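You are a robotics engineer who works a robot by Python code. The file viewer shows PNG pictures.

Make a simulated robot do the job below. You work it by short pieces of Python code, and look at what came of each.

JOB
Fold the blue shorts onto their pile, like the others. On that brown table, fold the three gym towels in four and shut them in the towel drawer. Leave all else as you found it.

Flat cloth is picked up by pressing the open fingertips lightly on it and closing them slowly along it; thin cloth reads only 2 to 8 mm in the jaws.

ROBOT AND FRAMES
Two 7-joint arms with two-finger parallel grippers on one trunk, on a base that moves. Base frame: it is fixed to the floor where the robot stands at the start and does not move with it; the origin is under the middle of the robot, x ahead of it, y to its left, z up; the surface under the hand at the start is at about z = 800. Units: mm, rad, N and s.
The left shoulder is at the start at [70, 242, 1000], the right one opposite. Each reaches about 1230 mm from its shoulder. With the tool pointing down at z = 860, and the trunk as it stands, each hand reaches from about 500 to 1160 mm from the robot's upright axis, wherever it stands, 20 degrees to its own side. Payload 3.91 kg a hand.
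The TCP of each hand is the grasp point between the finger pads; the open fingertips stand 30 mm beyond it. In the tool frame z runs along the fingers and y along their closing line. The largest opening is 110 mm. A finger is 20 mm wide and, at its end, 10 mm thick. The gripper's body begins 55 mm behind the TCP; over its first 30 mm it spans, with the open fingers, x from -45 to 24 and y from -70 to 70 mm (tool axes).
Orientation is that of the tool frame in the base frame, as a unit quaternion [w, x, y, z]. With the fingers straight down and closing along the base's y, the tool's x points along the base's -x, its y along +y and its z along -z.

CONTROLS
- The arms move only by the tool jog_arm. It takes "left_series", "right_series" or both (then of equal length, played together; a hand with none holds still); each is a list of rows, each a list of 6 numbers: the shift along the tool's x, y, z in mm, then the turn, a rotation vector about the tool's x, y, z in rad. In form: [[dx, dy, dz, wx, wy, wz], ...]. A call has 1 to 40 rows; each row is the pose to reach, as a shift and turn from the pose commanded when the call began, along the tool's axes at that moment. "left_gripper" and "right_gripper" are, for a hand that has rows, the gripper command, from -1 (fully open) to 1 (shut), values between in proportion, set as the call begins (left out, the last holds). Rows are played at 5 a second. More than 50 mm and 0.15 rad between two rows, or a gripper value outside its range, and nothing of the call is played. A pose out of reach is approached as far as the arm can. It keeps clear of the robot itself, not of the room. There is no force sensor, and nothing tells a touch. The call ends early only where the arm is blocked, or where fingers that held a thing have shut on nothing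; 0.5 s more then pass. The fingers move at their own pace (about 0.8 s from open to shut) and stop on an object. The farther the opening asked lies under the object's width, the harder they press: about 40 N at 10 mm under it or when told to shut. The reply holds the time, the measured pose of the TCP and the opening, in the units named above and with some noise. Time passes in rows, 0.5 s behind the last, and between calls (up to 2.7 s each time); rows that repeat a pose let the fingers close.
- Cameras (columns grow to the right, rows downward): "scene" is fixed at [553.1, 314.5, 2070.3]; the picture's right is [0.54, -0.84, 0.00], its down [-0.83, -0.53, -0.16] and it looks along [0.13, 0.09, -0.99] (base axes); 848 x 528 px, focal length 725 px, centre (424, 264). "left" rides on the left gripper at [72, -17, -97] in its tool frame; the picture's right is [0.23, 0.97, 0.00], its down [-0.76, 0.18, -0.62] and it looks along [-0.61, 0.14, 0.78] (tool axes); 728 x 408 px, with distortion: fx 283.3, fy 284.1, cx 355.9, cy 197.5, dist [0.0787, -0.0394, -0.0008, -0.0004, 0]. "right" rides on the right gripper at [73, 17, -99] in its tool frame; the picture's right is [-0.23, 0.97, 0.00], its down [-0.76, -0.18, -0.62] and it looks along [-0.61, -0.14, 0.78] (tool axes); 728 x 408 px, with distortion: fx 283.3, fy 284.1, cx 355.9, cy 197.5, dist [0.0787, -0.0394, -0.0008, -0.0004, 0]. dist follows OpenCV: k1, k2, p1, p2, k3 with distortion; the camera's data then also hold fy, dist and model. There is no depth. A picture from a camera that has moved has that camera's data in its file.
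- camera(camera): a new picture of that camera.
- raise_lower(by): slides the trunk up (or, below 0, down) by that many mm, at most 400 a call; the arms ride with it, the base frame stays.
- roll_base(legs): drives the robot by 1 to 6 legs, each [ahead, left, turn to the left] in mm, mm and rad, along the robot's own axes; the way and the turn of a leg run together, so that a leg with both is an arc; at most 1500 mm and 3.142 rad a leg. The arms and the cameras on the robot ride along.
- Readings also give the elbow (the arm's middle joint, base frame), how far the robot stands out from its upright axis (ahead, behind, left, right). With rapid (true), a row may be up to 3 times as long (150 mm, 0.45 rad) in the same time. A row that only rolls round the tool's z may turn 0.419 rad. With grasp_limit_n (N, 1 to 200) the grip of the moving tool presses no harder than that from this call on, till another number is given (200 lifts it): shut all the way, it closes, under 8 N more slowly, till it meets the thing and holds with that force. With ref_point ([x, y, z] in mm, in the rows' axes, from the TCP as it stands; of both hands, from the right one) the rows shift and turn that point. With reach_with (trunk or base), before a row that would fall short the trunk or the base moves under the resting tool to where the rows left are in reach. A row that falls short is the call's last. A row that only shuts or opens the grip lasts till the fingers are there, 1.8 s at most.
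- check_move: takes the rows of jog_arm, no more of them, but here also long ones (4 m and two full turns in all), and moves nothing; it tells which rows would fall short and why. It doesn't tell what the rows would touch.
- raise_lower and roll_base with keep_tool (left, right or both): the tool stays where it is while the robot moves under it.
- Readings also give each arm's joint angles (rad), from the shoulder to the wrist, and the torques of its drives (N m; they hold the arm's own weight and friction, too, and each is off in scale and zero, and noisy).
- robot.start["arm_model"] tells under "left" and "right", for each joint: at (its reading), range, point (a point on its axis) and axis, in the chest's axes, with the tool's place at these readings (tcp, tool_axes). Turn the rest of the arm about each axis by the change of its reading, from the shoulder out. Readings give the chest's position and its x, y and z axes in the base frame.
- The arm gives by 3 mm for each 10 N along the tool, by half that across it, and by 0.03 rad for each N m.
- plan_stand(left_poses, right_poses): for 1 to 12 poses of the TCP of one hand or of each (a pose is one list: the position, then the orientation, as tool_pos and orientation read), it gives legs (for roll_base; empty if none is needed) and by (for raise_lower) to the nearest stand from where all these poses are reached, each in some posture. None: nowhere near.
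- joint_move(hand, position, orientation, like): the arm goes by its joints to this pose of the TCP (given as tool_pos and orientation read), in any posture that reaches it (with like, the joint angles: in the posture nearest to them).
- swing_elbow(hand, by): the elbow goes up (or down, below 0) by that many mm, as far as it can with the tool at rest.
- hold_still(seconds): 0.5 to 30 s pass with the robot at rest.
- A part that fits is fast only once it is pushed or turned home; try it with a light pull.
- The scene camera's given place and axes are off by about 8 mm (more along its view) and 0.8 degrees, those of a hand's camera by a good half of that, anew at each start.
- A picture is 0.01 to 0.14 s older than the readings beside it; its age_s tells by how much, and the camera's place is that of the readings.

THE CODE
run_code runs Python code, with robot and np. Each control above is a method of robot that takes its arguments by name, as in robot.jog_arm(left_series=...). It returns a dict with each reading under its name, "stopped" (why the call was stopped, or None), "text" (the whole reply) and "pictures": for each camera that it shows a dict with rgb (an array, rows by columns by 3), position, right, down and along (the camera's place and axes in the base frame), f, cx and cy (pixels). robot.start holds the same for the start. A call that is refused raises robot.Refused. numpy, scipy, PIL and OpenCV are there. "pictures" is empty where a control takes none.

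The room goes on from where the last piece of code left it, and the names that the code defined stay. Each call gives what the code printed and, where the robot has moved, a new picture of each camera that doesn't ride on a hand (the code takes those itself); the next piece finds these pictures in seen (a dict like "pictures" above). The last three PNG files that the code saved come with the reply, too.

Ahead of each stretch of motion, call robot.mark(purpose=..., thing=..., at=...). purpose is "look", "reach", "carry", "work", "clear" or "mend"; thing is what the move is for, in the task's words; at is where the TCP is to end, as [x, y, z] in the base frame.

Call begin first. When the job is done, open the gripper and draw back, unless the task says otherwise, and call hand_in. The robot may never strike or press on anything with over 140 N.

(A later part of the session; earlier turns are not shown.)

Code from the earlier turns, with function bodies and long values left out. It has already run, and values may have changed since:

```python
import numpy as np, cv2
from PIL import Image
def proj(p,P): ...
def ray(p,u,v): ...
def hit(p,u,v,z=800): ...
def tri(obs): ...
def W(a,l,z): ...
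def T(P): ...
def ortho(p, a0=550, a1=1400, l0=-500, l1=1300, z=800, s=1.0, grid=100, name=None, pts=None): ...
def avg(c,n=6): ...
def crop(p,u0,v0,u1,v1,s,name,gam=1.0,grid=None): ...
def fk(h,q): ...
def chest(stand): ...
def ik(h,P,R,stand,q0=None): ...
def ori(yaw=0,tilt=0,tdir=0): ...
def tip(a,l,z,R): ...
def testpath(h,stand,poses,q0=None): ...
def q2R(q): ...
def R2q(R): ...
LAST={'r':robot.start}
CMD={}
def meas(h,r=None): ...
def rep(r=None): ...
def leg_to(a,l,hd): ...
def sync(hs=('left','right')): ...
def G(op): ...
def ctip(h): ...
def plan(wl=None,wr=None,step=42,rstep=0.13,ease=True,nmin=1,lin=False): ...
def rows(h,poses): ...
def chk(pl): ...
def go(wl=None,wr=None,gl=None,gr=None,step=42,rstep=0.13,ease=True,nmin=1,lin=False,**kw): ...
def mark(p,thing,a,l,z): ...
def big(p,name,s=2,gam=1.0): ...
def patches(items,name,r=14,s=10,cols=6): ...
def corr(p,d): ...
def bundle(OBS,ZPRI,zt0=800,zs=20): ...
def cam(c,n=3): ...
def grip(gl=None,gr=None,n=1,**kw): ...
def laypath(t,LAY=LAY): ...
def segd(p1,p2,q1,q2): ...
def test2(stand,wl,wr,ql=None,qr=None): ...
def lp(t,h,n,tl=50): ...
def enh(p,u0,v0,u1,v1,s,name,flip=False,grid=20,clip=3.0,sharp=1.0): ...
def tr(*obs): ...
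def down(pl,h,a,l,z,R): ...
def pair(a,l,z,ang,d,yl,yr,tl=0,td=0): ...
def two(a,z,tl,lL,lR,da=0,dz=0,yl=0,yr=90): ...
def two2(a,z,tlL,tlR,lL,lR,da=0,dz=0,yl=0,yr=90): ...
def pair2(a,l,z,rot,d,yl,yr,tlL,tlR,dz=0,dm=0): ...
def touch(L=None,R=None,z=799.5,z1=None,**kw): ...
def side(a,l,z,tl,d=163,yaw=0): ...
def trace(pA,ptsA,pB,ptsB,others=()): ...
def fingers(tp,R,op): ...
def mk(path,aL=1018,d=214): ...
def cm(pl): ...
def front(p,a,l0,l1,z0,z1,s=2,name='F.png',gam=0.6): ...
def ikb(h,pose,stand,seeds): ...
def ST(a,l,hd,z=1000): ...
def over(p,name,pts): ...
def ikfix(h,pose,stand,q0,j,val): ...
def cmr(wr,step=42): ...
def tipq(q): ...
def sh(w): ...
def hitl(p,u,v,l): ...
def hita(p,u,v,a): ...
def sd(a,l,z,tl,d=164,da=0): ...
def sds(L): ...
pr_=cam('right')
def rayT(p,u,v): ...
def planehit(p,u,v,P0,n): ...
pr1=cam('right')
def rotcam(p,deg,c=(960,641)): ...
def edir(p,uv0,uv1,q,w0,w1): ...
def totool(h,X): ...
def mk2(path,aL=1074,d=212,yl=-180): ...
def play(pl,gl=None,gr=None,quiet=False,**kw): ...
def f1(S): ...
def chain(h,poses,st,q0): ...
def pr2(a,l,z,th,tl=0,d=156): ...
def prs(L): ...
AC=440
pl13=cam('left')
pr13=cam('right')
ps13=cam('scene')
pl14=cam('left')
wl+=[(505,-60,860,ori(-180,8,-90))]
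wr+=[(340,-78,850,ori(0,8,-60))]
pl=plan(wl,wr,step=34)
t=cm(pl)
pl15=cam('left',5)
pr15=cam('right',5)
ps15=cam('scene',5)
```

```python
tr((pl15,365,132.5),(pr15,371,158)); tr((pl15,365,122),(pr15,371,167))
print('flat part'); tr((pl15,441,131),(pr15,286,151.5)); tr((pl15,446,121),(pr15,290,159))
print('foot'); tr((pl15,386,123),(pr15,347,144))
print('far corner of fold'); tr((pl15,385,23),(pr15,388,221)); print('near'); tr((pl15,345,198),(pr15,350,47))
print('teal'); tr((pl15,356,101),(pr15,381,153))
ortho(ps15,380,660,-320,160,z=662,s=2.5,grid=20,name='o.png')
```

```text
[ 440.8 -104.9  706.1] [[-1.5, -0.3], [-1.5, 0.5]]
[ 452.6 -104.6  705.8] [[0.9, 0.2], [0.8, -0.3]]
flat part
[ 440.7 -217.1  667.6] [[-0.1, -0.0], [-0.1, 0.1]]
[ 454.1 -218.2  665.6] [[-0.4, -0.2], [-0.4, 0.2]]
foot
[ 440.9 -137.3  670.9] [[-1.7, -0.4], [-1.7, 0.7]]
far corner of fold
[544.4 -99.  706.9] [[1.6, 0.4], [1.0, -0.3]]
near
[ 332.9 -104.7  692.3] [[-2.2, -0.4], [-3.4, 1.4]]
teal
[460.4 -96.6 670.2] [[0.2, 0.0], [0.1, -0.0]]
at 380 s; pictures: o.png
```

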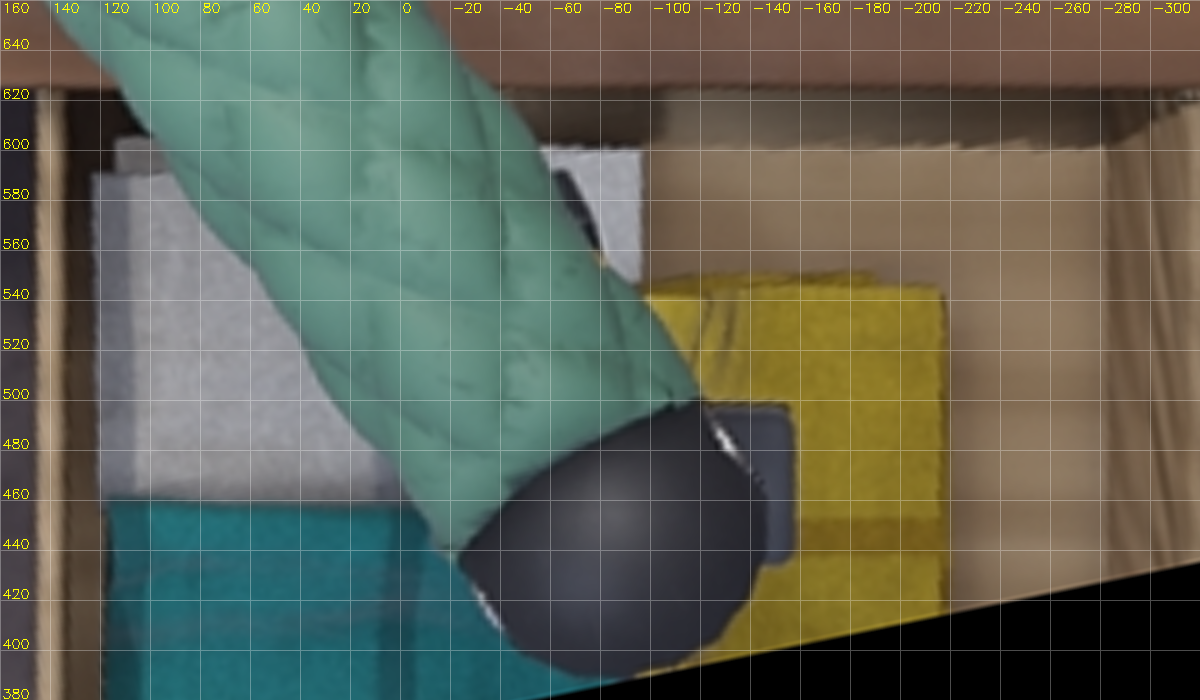

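```python
RD=ori(-180,18,-90)
mark('mend','yellow gym towel',442,-212,663)
wl=[(470,-135,780,ori(-180,14,-90)),(443,-166,705,RD),(442,-168,676,RD)]
wr=[(310,-78,850,ori(0,8,-30)),(292,-78,850,ori(0,10,0)),(290,-78,850,ori(0,10,0))]
pl=plan(wl,wr,step=36); 
pl['left'].append((tip(442,-168,664,RD),RD)); pl['right'].append(pl['right'][-1])
t=cm(pl); print(len(pl['left']),t); assert 'every row' in t
play(pl,gl=0,gr=0)
pl16=cam('left'); pr16=cam('right'); big(pl16,'l.png',2); big(pr16,'r.png',2)
```

```text
9 every row is in reach
t=383.1 stopped=None
 left: tip [ 439.8 -169.4  664.9] open 0.0 q [ 1.43  0.51 -1.87  1.89  1.02 -1.11 -0.47] elb [ 811.  199. 1039.] err [-2.4 -1.4  0.9]
 right: tip [287.5 -78.7 850. ] open 0.0 q [ 1.74  0.86 -1.87  2.31  1.47 -1.2   0.33] elb [-231. -185. 1173.] err [-2.5 -0.7 -0. ]
 base [139. 489.] hd -63.9 chestz 1118.3
at 383 s; pictures: scene, l.png, r.png
```

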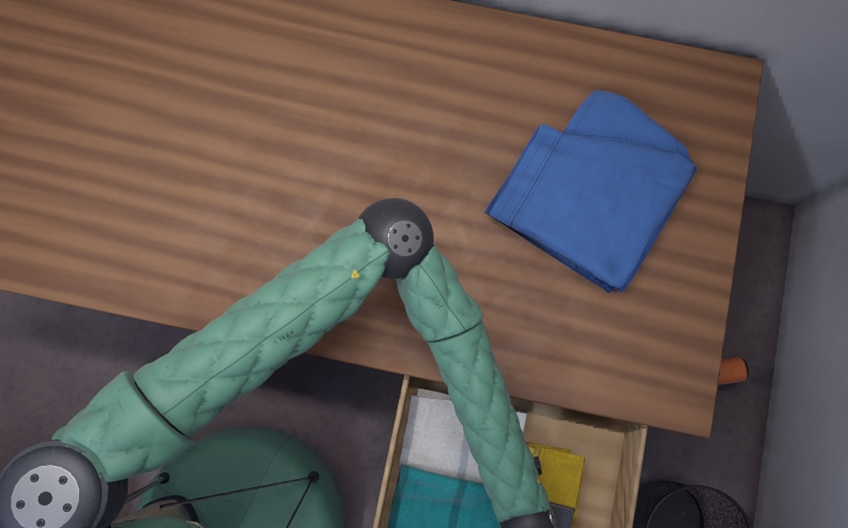

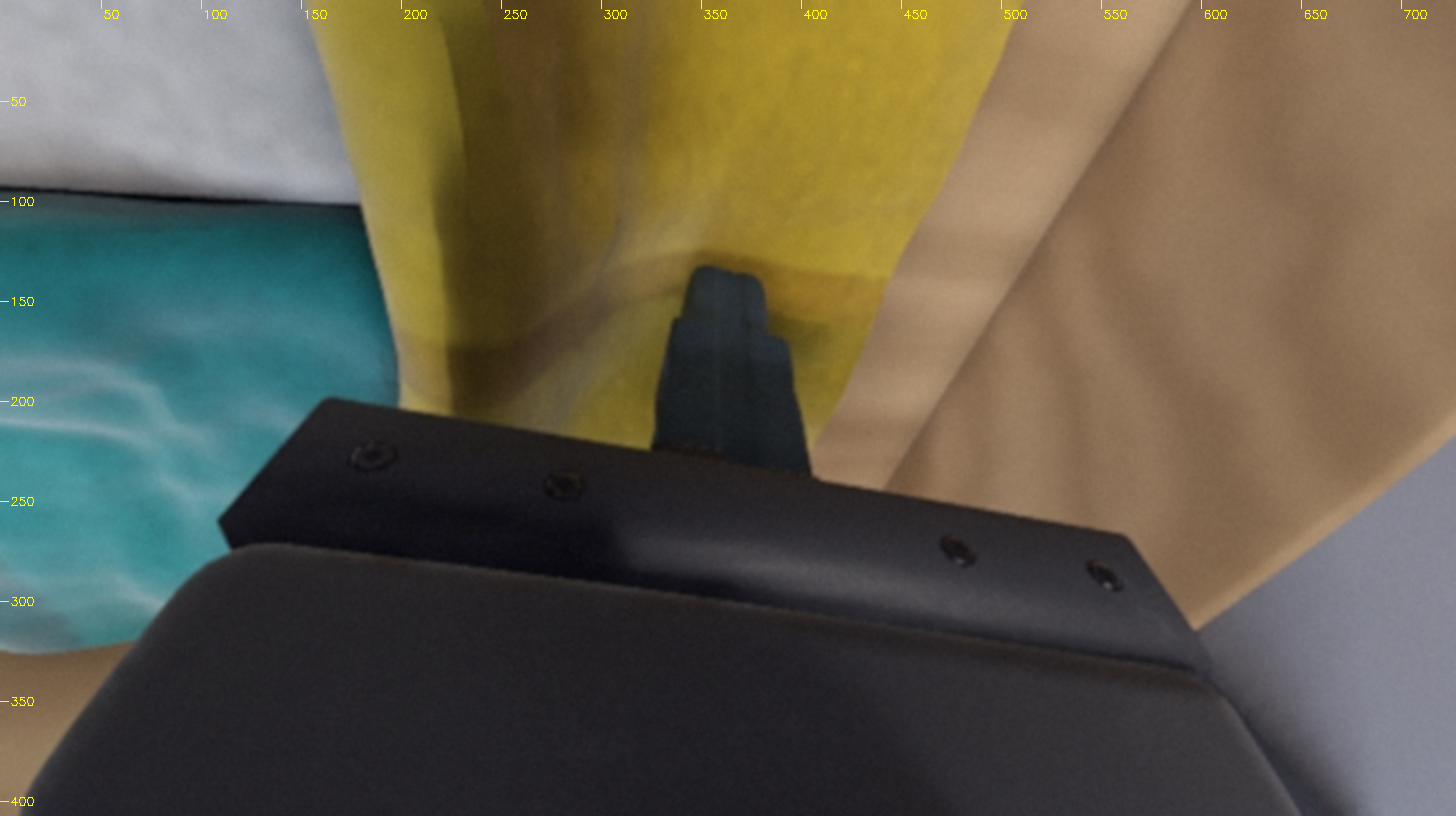

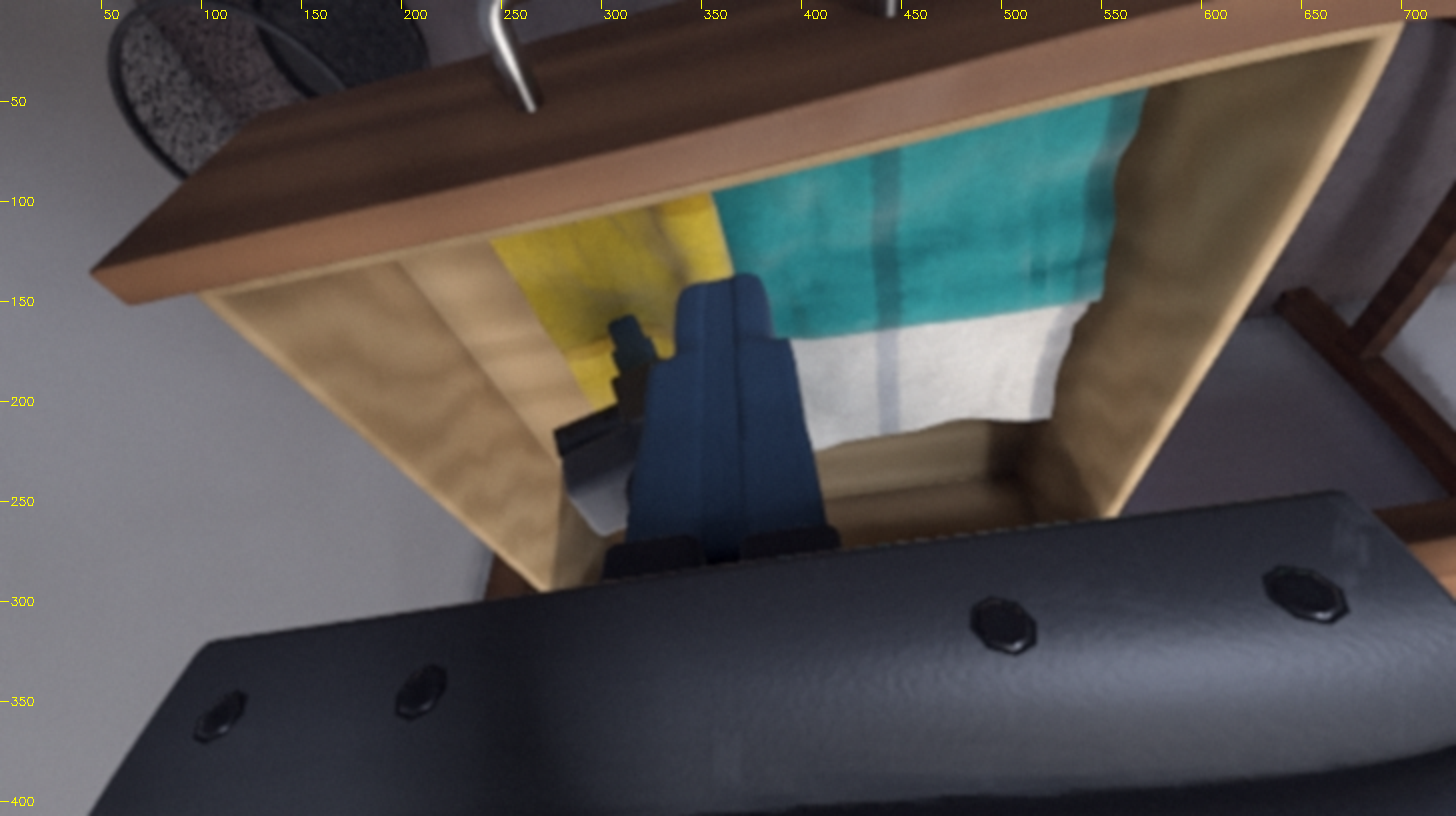

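```python
pl={'left':[(tip(442,l,z,RD),RD) for l,z in ((-168,661),(-174,661),(-186,661),(-198,661),(-208,661),(-213,661))]}
play(pl)
pl17=cam('left'); pr17=cam('right'); ps17=cam('scene'); big(pl17,'l.png',2); enh(pr17,200,80,440,260,4,'r.png',clip=2); ortho(ps17,380,660,-320,160,z=662,s=2.5,grid=20,name='o.png')
```

```text
t=384.7 stopped=None
 left: tip [ 439.3 -213.9  663.2] open 0.0 q [ 1.43  0.46 -1.86  1.78  1.07 -1.08 -0.53] elb [ 792.  176. 1039.] err [-2.8 -0.9  2.2]
 right: tip [287.4 -78.7 850. ] open 0.0 q [ 1.74  0.86 -1.87  2.31  1.47 -1.2   0.33] elb [-230. -185. 1173.] err [-2.6 -0.7 -0. ]
 base [139. 489.] hd -63.9 chestz 1119.1
at 385 s; pictures: scene, l.png, r.png, o.png
```

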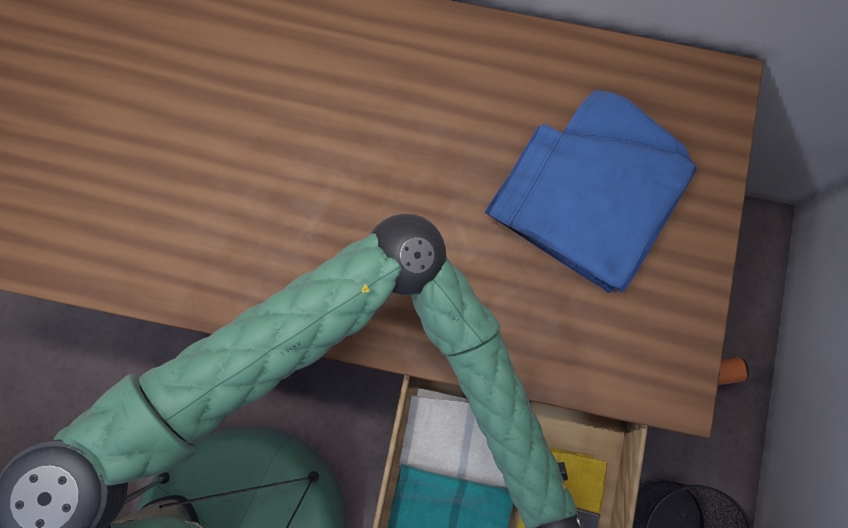

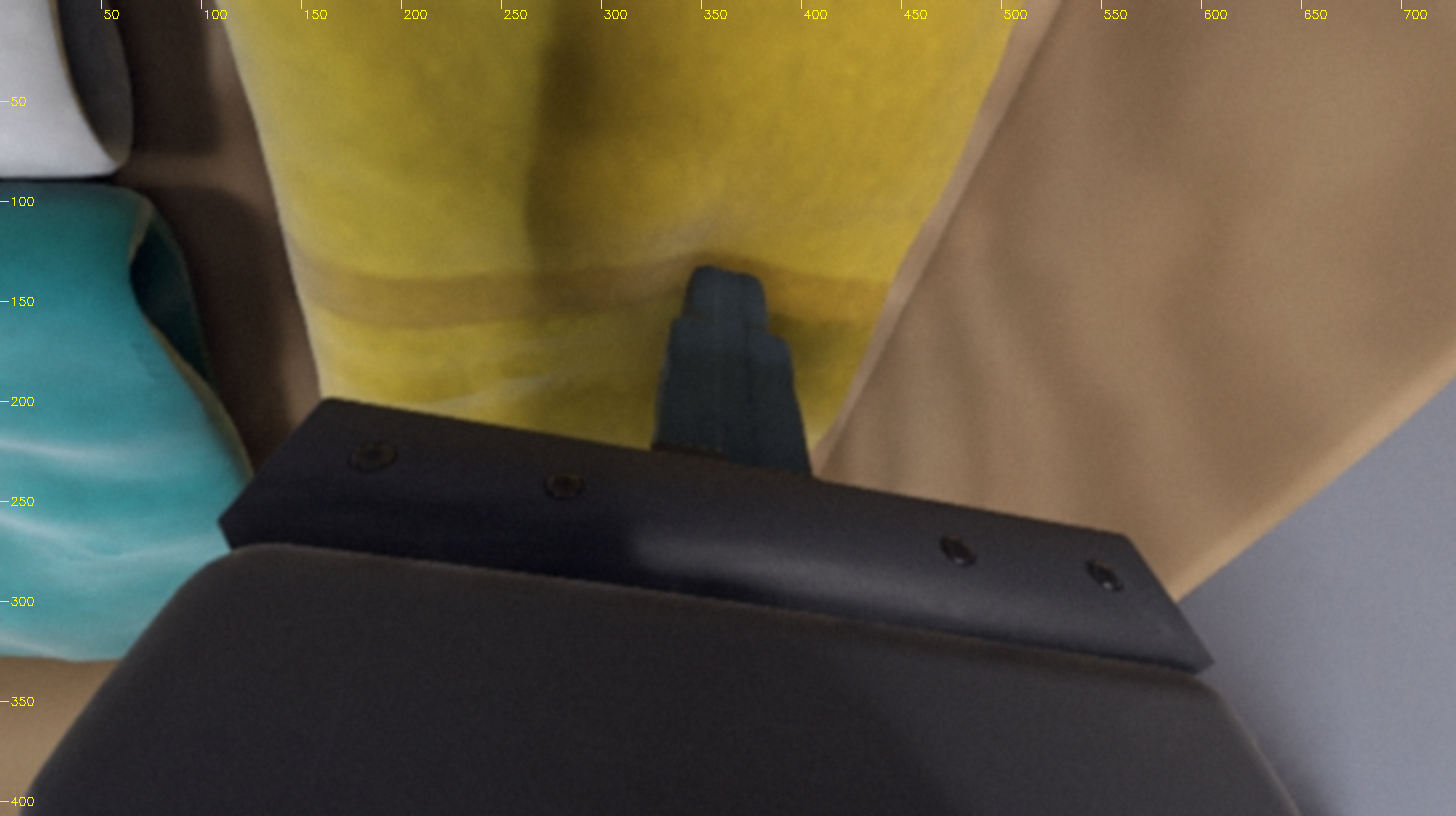

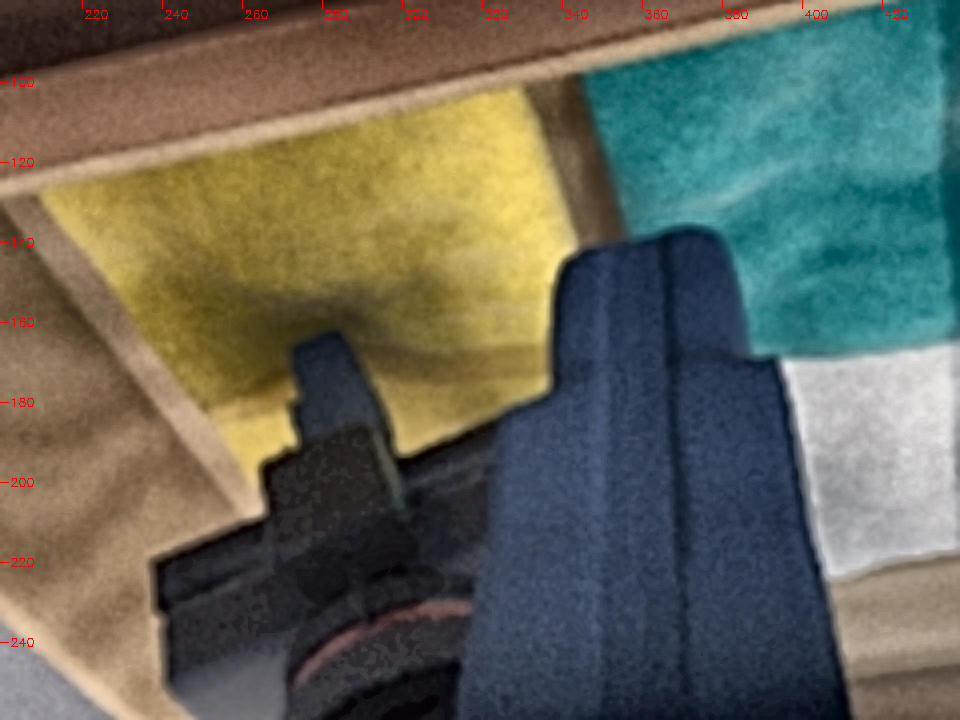

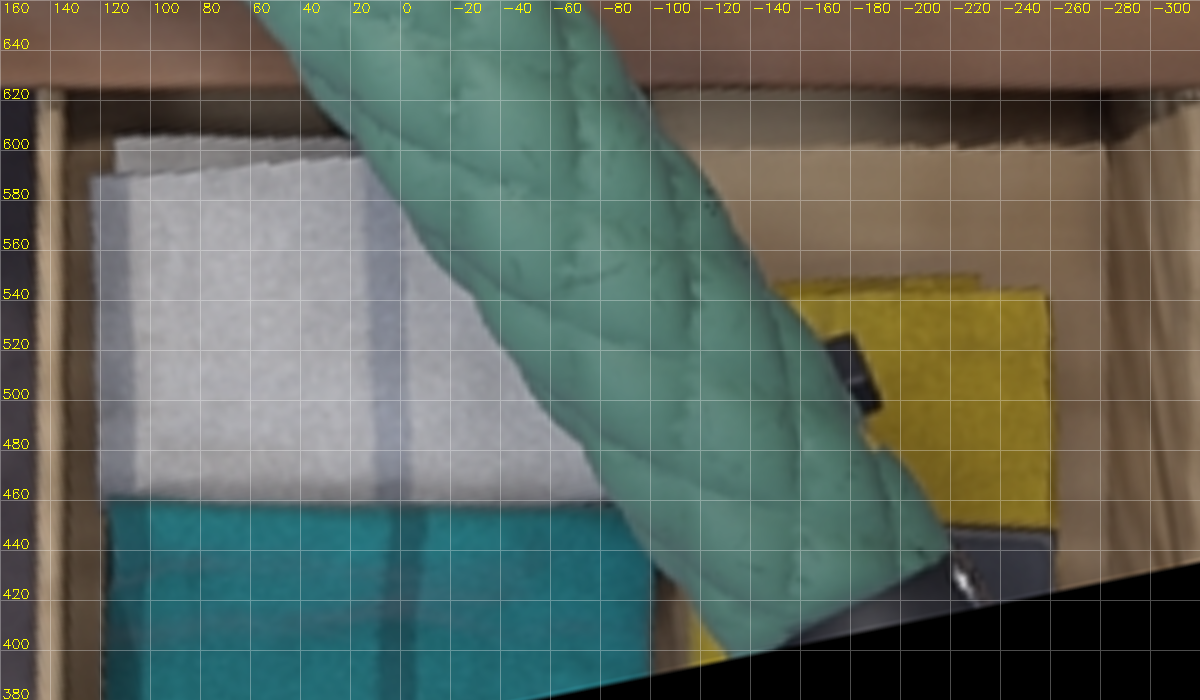

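```python
def RP(tl,td=0): return ori(td,tl,td)
wl=[(442,-208,705,RD),(470,-140,830,ori(-180,12,-90)),(530,-20,960,ori(-175,4,-90))]
for tl0,td,l0 in ((45,0,-78),(50,-15,-95),(60,0,-78)):
    wr=[(275,l0,835,RP(20,td)),(252,l0,790,RP(tl0-8,td)),(262,l0,744,RP(tl0,td))]
    wr2=[(400,l0,742,RP(tl0+5,td)),(560,l0,738,RP(62,td)),(645,l0,736,RP(65,td))]
    print(tl0,td,cm(plan(wl+[wl[-1]]*3,wr+wr2,step=40)))
    for x in chain('right',wr+wr2,ST(139,489,-63.9,1119),LAST['r']['right_joint angles']): print('  ',*x)
im=pr1['rgb'].copy(); im0=pr_['rgb'].copy()
for p,I in ((pr1,im),(pr_,im0)):
    for P in ((-400,-70,1000),(-400,-70,0),(0,0,0),(-230,-185,1173)):
        u,v=proj(p,W(*P)); print(P,u,v)
        if 0<u<728 and 0<v<408: cv2.circle(I,(int(u),int(v)),4,(255,0,0),1)
Image.fromarray(np.vstack([im,im0])).resize((1092,1224)).save('b.png')
```

```text
45 0 every row is in reach
   [ 1.67  0.96 -1.88  2.34  1.36 -1.04  0.3 ] 0.0 0.17 4 [-282. -171. 1142.]
   [ 1.51  1.13 -1.9   2.38  1.12 -0.7   0.25] 0.0 0.13 4 [-362. -124. 1093.]
   [ 1.37  1.14 -1.89  2.33  0.93 -0.51  0.3 ] 0.0 0.18 4 [-368. -116. 1056.]
   [ 1.25  0.88 -1.74  2.2   0.77 -0.55  0.51] 0.0 0.32 4 [-247. -171.  997.]
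   [ 1.08  0.62 -1.56  1.97  0.57 -0.47  0.6 ] 0.0 0.54 4 [-122. -173.  903.]
   [ 1.06  0.47 -1.53  1.82  0.54 -0.44  0.61] 0.0 0.69 4 [ -44. -168.  879.]
50 -15 every row is in reach
   [ 1.66  0.96 -1.86  2.34  1.26 -1.09  0.6 ] 0.0 0.17 4 [-279. -172. 1139.]
   [ 1.42  1.16 -1.85  2.42  0.77 -0.73  0.7 ] 0.0 0.1 4 [-373. -114. 1073.]
   [ 1.23  1.16 -1.79  2.37  0.46 -0.59  0.83] 0.0 0.14 4 [-378. -103. 1027.]
   [ 1.15  0.88 -1.68  2.24  0.34 -0.68  0.98] 0.0 0.28 4 [-253. -159.  963.]
   [ 1.08  0.59 -1.59  2.01  0.21 -0.69  1.05] 0.0 0.51 4 [-108. -173.  898.]
   [ 1.06  0.44 -1.56  1.86  0.16 -0.67  1.06] 0.0 0.66 4 [ -31. -165.  875.]
60 0 every row is in reach
   [ 1.67  0.96 -1.88  2.34  1.36 -1.04  0.3 ] 0.0 0.17 4 [-282. -171. 1142.]
   [ 1.39  1.22 -1.87  2.37  0.99 -0.41  0.25] 0.0 0.14 4 [-401.  -92. 1069.]
   [ 1.15  1.21 -1.75  2.3   0.76 -0.23  0.33] 0.0 0.21 4 [-401.  -82. 1020.]
   [ 0.97  0.93 -1.51  2.18  0.58 -0.34  0.5 ] 0.0 0.33 4 [-290. -125.  921.]
   [ 1.04  0.61 -1.51  1.97  0.61 -0.49  0.53] 0.0 0.54 4 [-125. -166.  887.]
   [ 1.02  0.46 -1.49  1.82  0.58 -0.46  0.54] 0.0 0.69 4 [ -47. -160.  864.]
(-400, -70, 1000) 372.16730746665644 406.0401469777216
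(-400, -70, 0) 365.8050570319465 243.16881874437465
(0, 0, 0) 382.8523808806129 203.05875391761842
(-230, -185, 1173) 419.82770024641457 450.4824581639768
(-400, -70, 1000) 739.3949578028885 329.3100118711559
(-400, -70, 0) 572.6039873354013 166.17493498629307
(0, 0, 0) 552.3146666215036 114.21682291140414
(-230, -185, 1173) 283655.9 305.569226661088
at 385 s; pictures: scene, b.png
```

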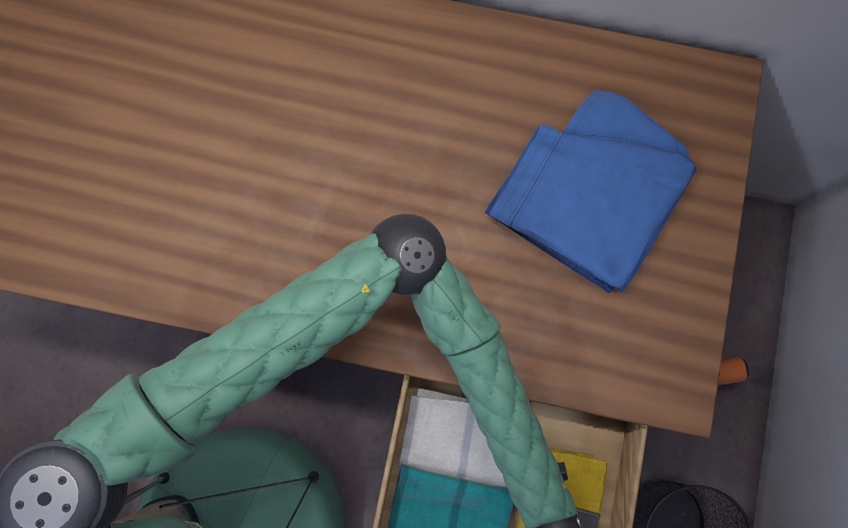

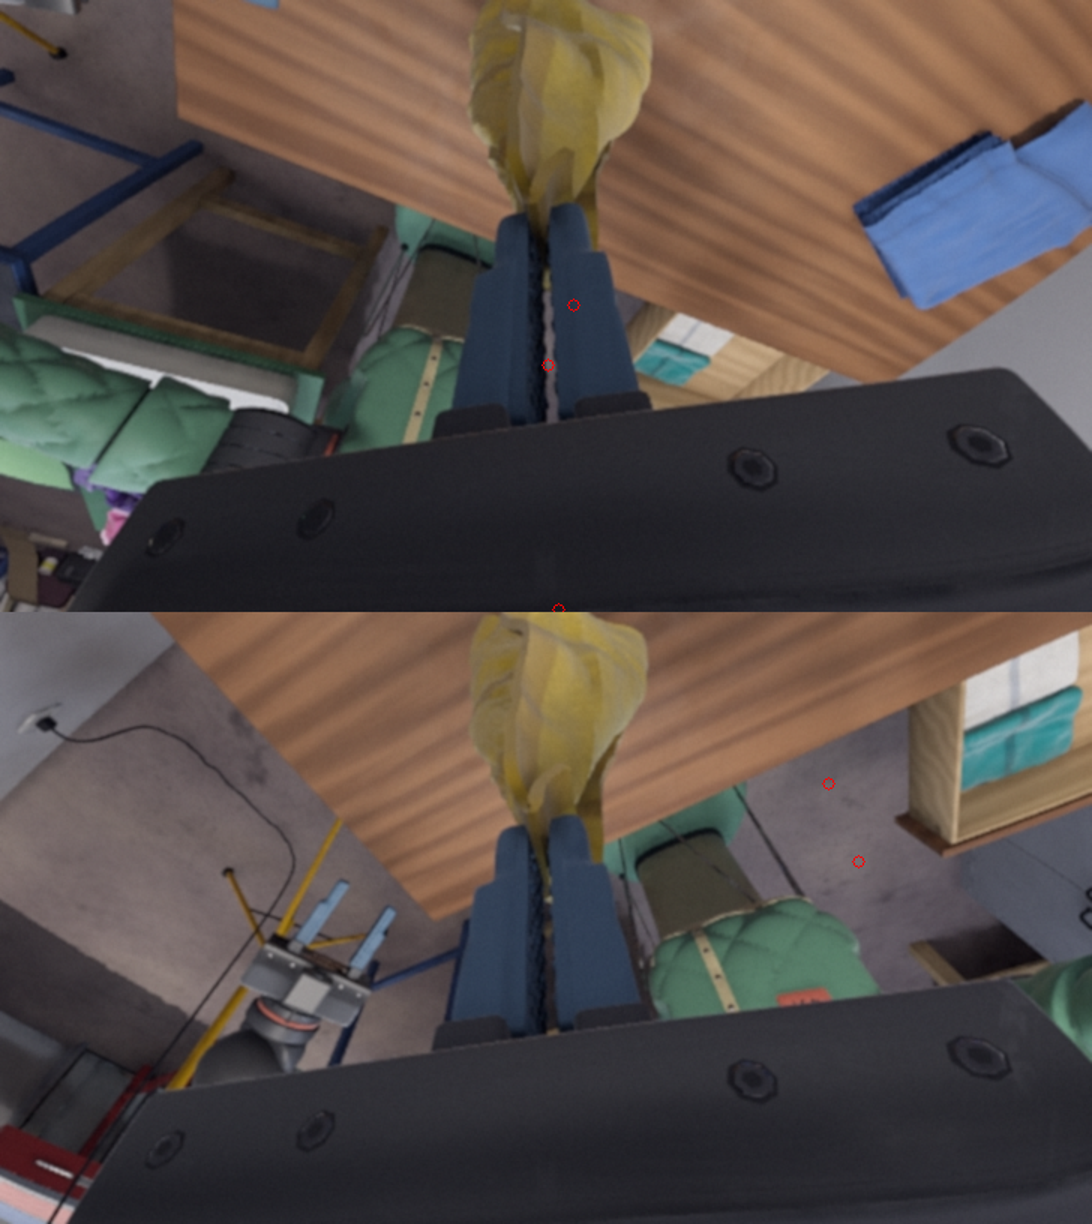

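```python
l0=-78
wl=[(442,-208,705,RD),(470,-140,830,ori(-180,12,-90)),(530,-20,960,ori(-175,4,-90))]
wr=[(280,l0,842,RP(15)),(252,l0,792,RP(36)),(260,l0,744,RP(45))]
pl=plan(wl,wr,step=38); t=cm(pl); assert 'every row' in t
mark('reach','towel drawer',260,l0,744)
play(pl)
pl18=cam('left',5); pr18=cam('right'); ps18=cam('scene',5)
big(pl18,'l.png',2); big(pr18,'r.png',2); ortho(pl18,280,660,-320,160,z=666,s=2.5,grid=20,name='o.png')
```

```text
t=388.1 stopped=None
 left: tip [528.4 -20.9 960.2] open 0.0 q [ 1.8   0.82 -1.69  2.18  1.66 -1.48 -0.58] elb [ 892.  343. 1204.] err [-1.7 -0.8  0.2]
 right: tip [258.3 -78.6 744.3] open 0.0 q [ 1.37  1.16 -1.88  2.35  0.94 -0.51  0.29] elb [-374. -106. 1060.] err [-1.7 -0.7  0.3]
 base [139. 489.] hd -63.9 chestz 1119.0
at 388 s; pictures: scene, l.png, r.png, o.png
```

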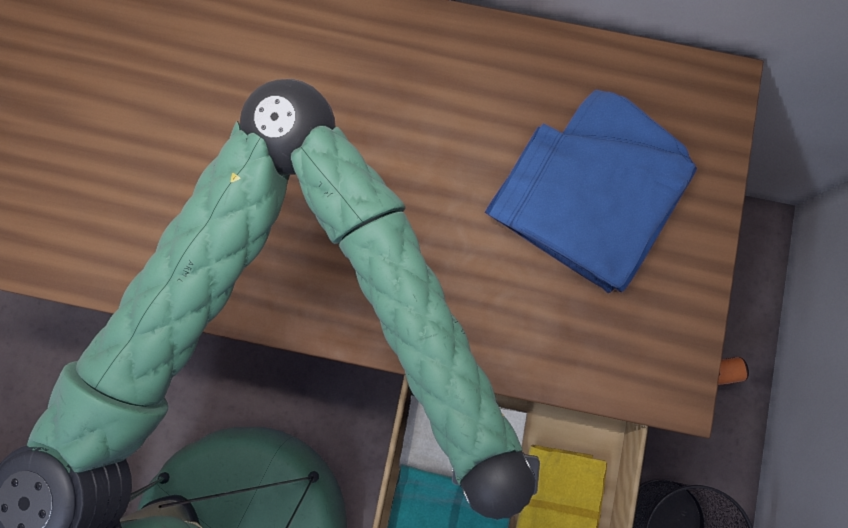

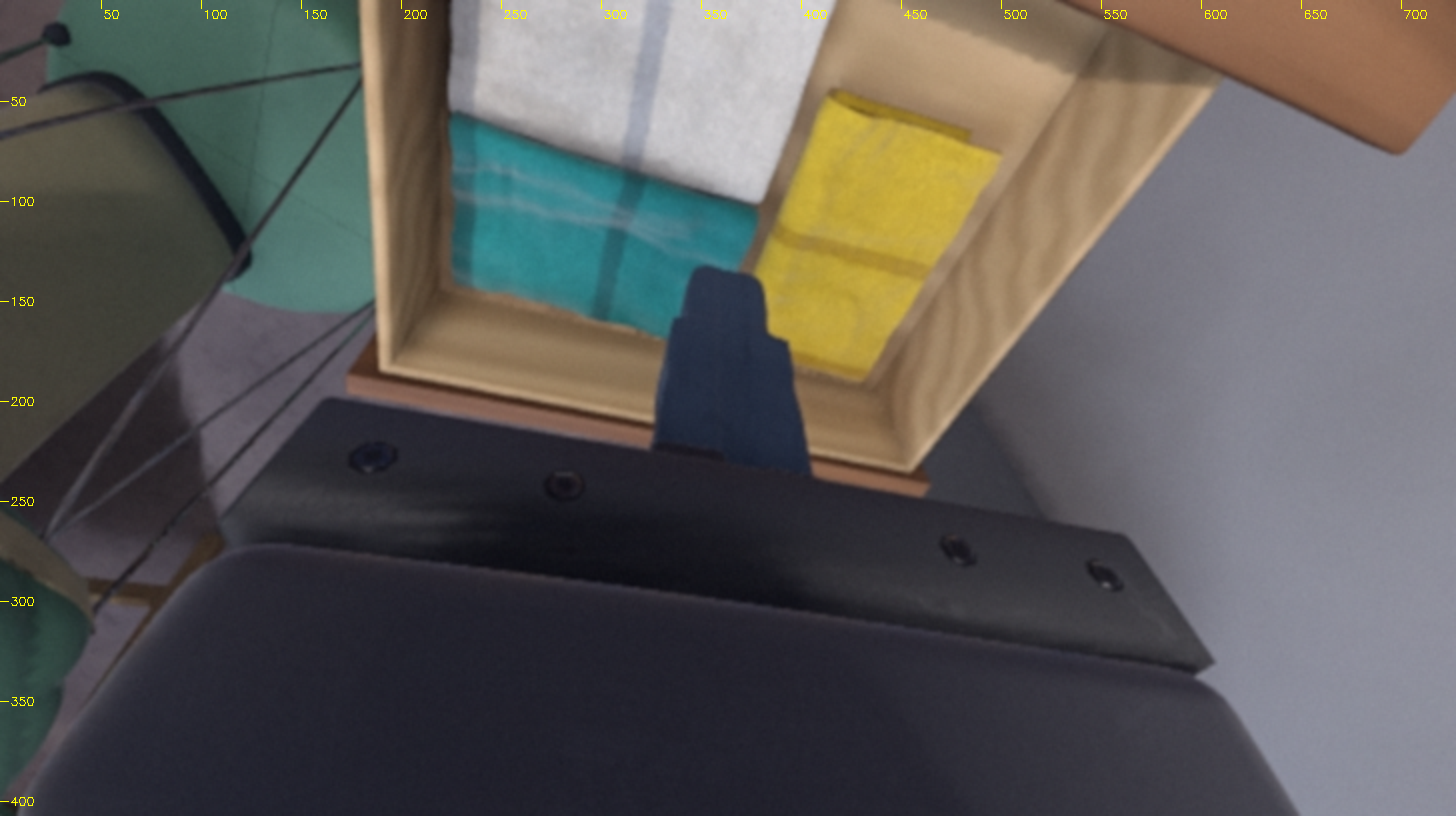

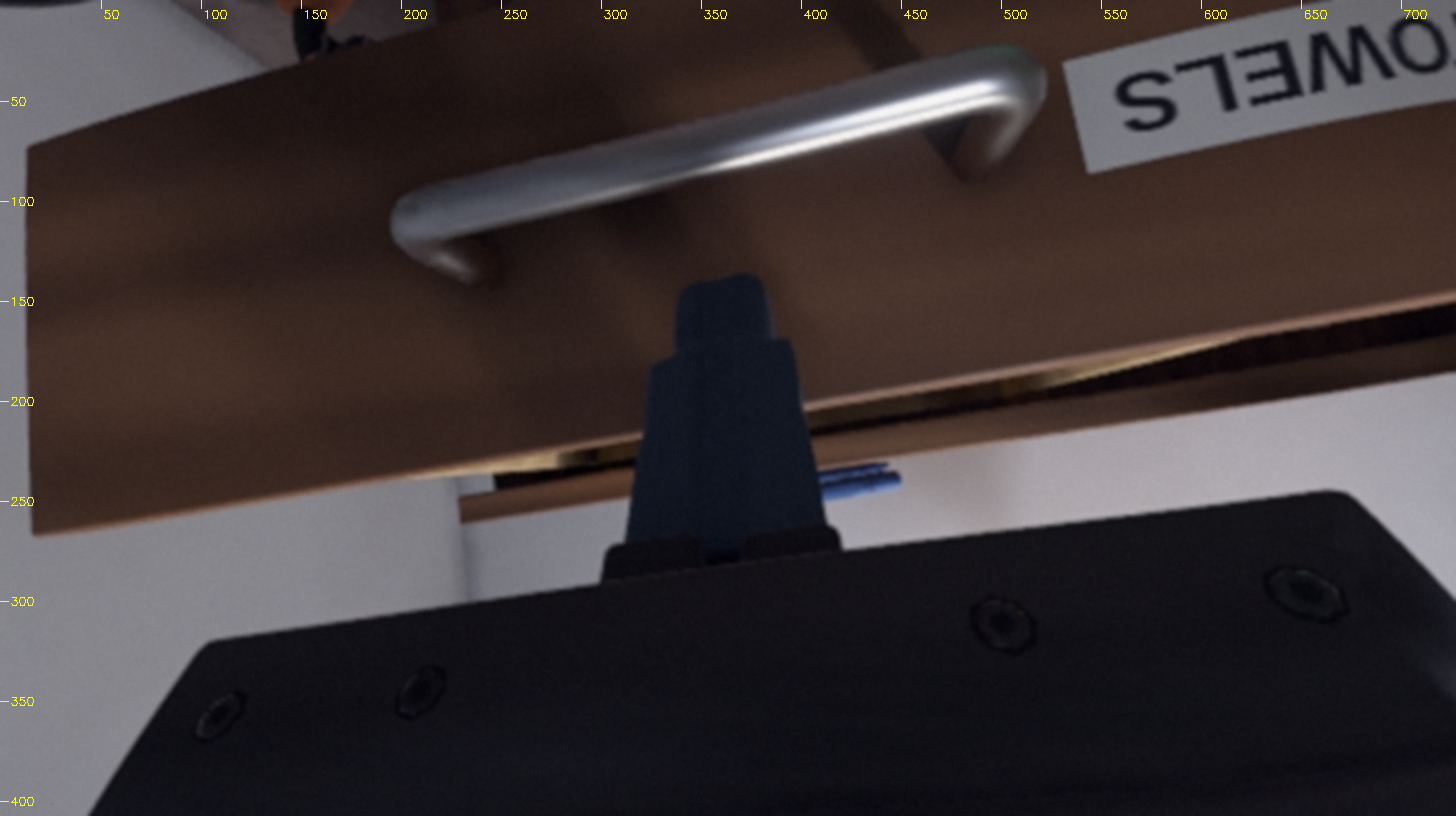

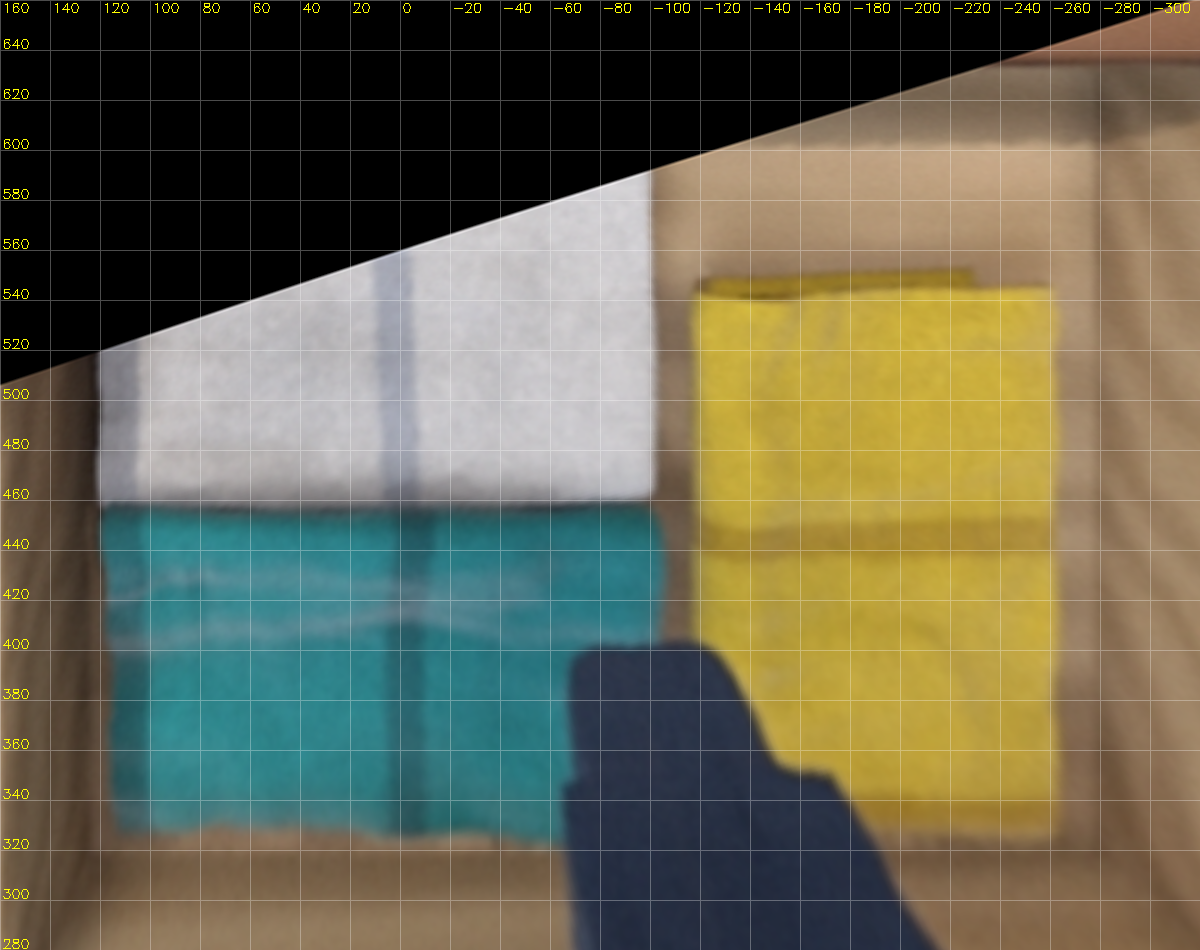

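```python
mark('work','towel drawer',638,l0,736)
pl=plan(None,[(282,l0,744,RP(46))],step=12,ease=False)
P0=dict(CMD); 
seq=[(270,744,45.5),(281,744,46),(298,743.5,46.5),(322,743,47.5),(350,742.5,48.5),(380,742,50),(410,741.5,52),(440,741,54),(470,740,56),(500,739,58),(530,738,60),(558,737.5,62),(584,737,63),(604,736.5,64),(619,736,65),(629,736,65),(636,736,65),(641,736,65)]
pl={'right':[(tip(a,l0,z,RP(t)),RP(t)) for a,z,t in seq]}
t=cm(pl); print(t); assert 'every row' in t
try: play(pl)
except RuntimeError as e: print(e)
print(LAST['r']['right_joint torques'])
pl19=cam('left',3); pr19=cam('right',3); big(pl19,'l.png',2); big(pr19,'r.png',2)
```

```text
every row is in reach
t=392.0 stopped=None
 left: tip [529.3 -20.4 960. ] open 0.0 q [ 1.8   0.82 -1.69  2.18  1.66 -1.48 -0.58] elb [ 892.  343. 1204.] err [-0.8 -0.3 -0. ]
 right: tip [636.2 -78.1 738.4] open 0.0 q [ 1.07  0.48 -1.53  1.86  0.51 -0.45  0.63] elb [ -55. -166.  883.] err [-4.8  0.1  2.3]
 base [139. 489.] hd -63.9 chestz 1118.6
[49.13, -3.16, 17.41, 9.54, -0.14, 1.42, -0.6]
at 392 s; pictures: scene, l.png, r.png
```

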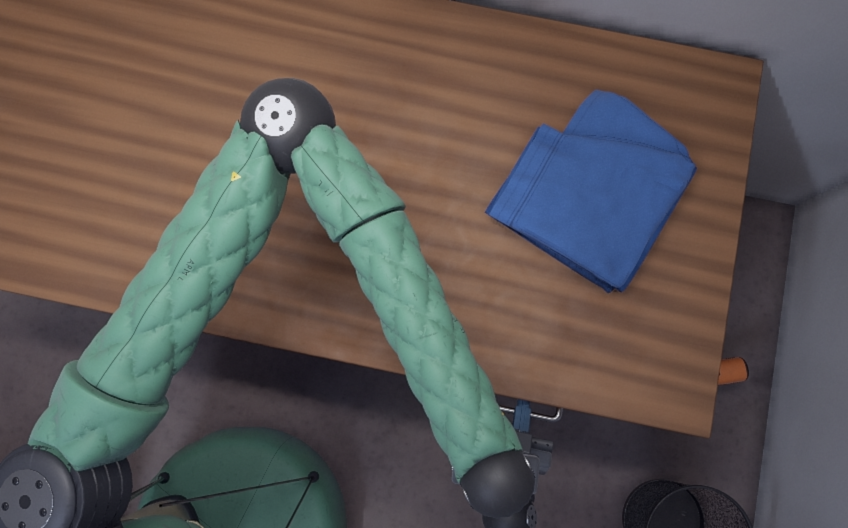

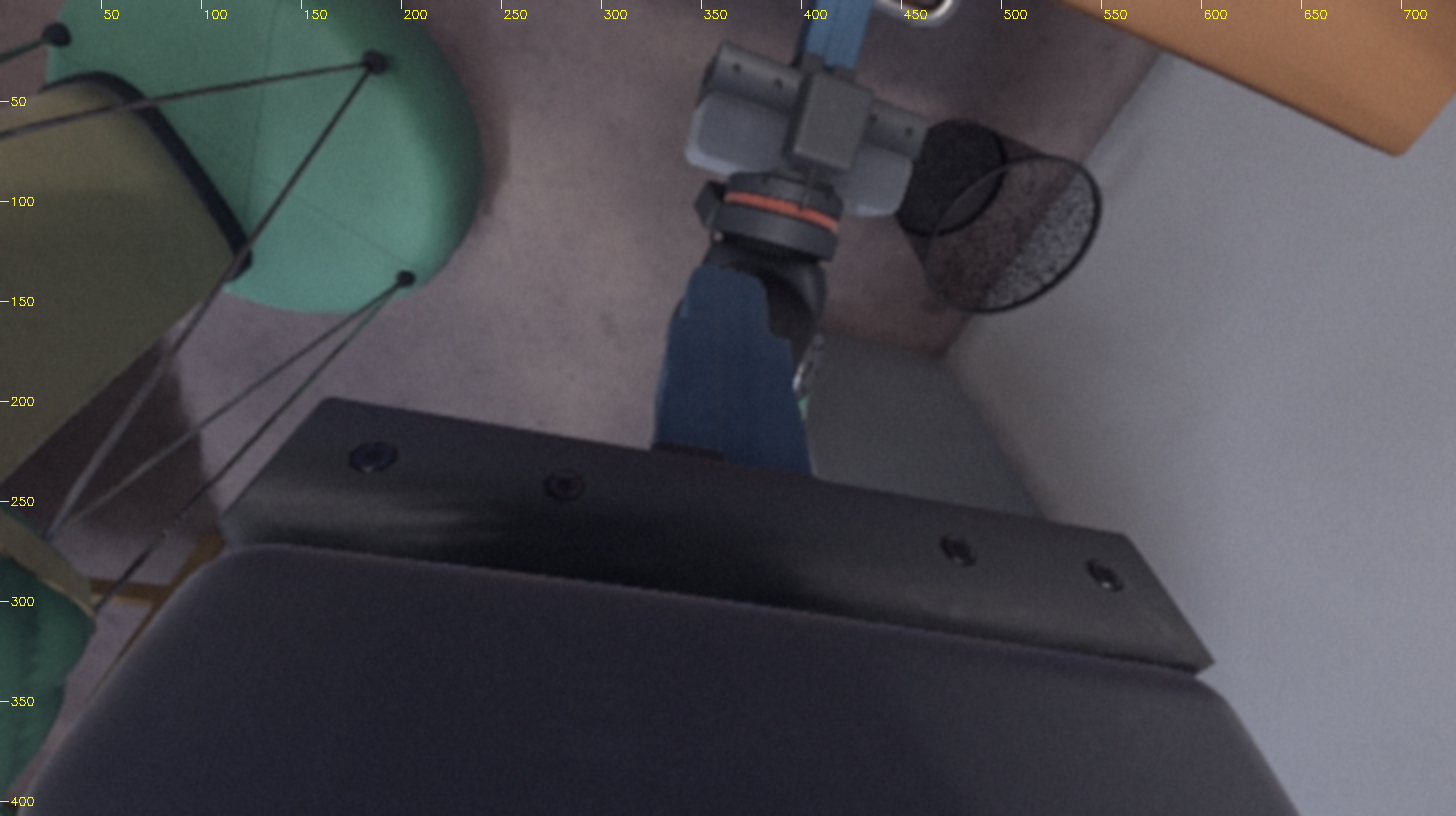

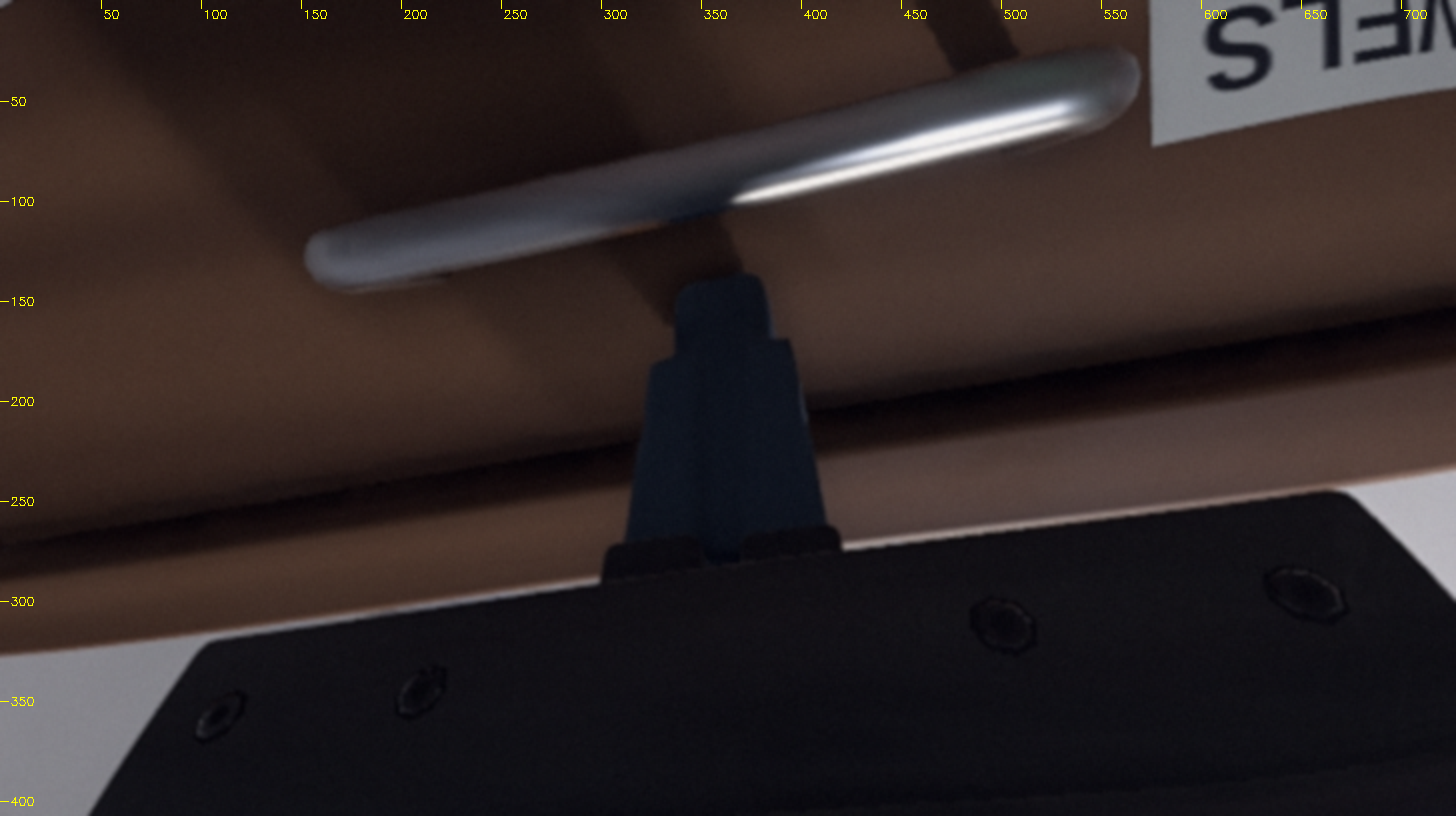

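```python
play({'right':[(tip(a,l0,736,RP(65)),RP(65)) for a in (644,646)]})
ps20=cam('scene',5)
s0=robot.start['pictures']['scene']['rgb']
im=np.vstack([cv2.resize(x[380:440,480:590],None,fx=8,fy=8,interpolation=cv2.INTER_CUBIC) for x in (s0,ps20['rgb'])])
for y in range(0,480,80): 
    for k in (0,480): cv2.line(im,(0,y+k),(880,y+k),(255,255,0),1)
Image.fromarray(im).save('c.png')
```

```text
STOPPED/SHORT clock: 392.5
left_tool_pos: [502.2, 164.0, 990.3]
left_orientation: [0.036, 0.976, 0.215, 0.007]
left_opening: 0.0
left_joint angles: [1.796, 0.82, -1.688, 2.182, 1.656, -1.478, -0.581]
left_joint torques: [52.49, -2.39, 17.81, -3.62, 0.24, -0.23, -0.12]
left_elbow: [720.0, 629.0, 1204.0]
right_tool_pos: [598.7, 136.1, 751.1]
right_orientation: [0.53, -0.148, 0.83, 0.091]
right_opening: 0.0
right_joint angles: [1.073, 0.483, -1.531, 1.861, 0.515, -0.454, 0.632]
right_joint torques: [51.42, -11.87, 20.13, 8.53, -0.35, 2.16, -0.56]
right_elbow: [6.0, -175.0, 884.0]
right joints allow a turn about the tool's z of: [3.491, -5.76]
trunk travel left (down, up): [-565.0, 375.0]
robot x, y, heading:
t=392.5 stopped=None
 left: tip [528.1 -20.8 960.4] open 0.0 q [ 1.8   0.82 -1.69  2.18  1.66 -1.48 -0.58] elb [ 892.  343. 1204.] err [-2.  -0.7  0.4]
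 right: tip [636.2 -78.1 738.5] open 0.0 q [ 1.07  0.48 -1.53  1.86  0.52 -0.45  0.63] elb [ -55. -166.  884.] err [-9.8  0.1  2.4]
 base [139. 489.] hd -64.0 chestz 1118.6
Traceback (most recent call last):
  File "code192", line 1, in <module>
    play({'right':[(tip(a,l0,736,RP(65)),RP(65)) for a in (644,646)]})
    ~~~~^^^^^^^^^^^^^^^^^^^^^^^^^^^^^^^^^^^^^^^^^^^^^^^^^^^^^^^^^^^^^^
  File "code169", line 12, in play
    print('STOPPED/SHORT',r['text'][:700]); rep(); sync(pl.keys()); raise RuntimeError('move fell short')
                                                                    ^^^^^^^^^^^^^^^^^^^^^^^^^^^^^^^^^^^^^
RuntimeError: move fell short
at 393 s; pictures: scene
```

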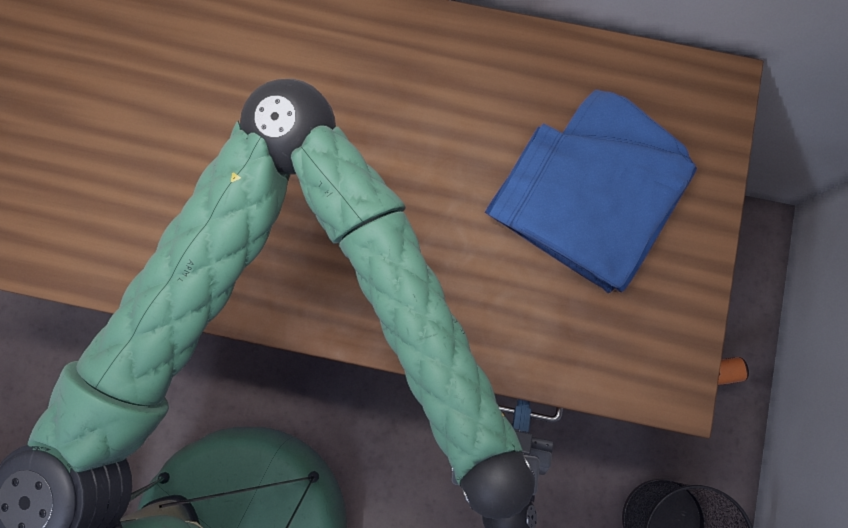

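```python
CMD['right']=(tip(646,l0,736,RP(65)),RP(65))
mark('clear','towel drawer',490,l0,790)
wr=[(590,l0,752,RP(63)),(490,l0,790,RP(55))]
wl=[(530,0,970,CMD['left'][1]),(530,40,990,CMD['left'][1])]
pl=plan(wl,wr,step=38); t=cm(pl); print(t); assert 'every row' in t
play(pl,gl=110,gr=110)
ps20=cam('scene',5); pr20=cam('right',3); big(pr20,'r.png',2)
s0=robot.start['pictures']['scene']['rgb']
im=np.vstack([cv2.resize(x[380:440,480:590],None,fx=8,fy=8,interpolation=cv2.INTER_CUBIC) for x in (s0,ps20['rgb'])])
for y in range(0,480,80): 
    for k in (0,480): cv2.line(im,(0,y+k),(880,y+k),(255,255,0),1)
Image.fromarray(im).save('c.png')
Image.fromarray(np.vstack([s0,ps20['rgb']])).resize((1187,1478)).save('both.png')
```

```text
every row is in reach
t=394.9 stopped=None
 left: tip [527.7  39.6 990.3] open 110.0 q [ 1.83  0.9  -1.65  2.3   1.71 -1.52 -0.54] elb [ 906.  388. 1212.] err [-2.3 -0.3  0.3]
 right: tip [487.9 -78.7 791.3] open 109.5 q [ 1.27  0.74 -1.66  2.15  0.73 -0.57  0.6 ] elb [-179. -188.  993.] err [-2.1 -0.6  1.2]
 base [139. 489.] hd -63.9 chestz 1119.1
at 395 s; pictures: scene, r.png, c.png, both.png
```

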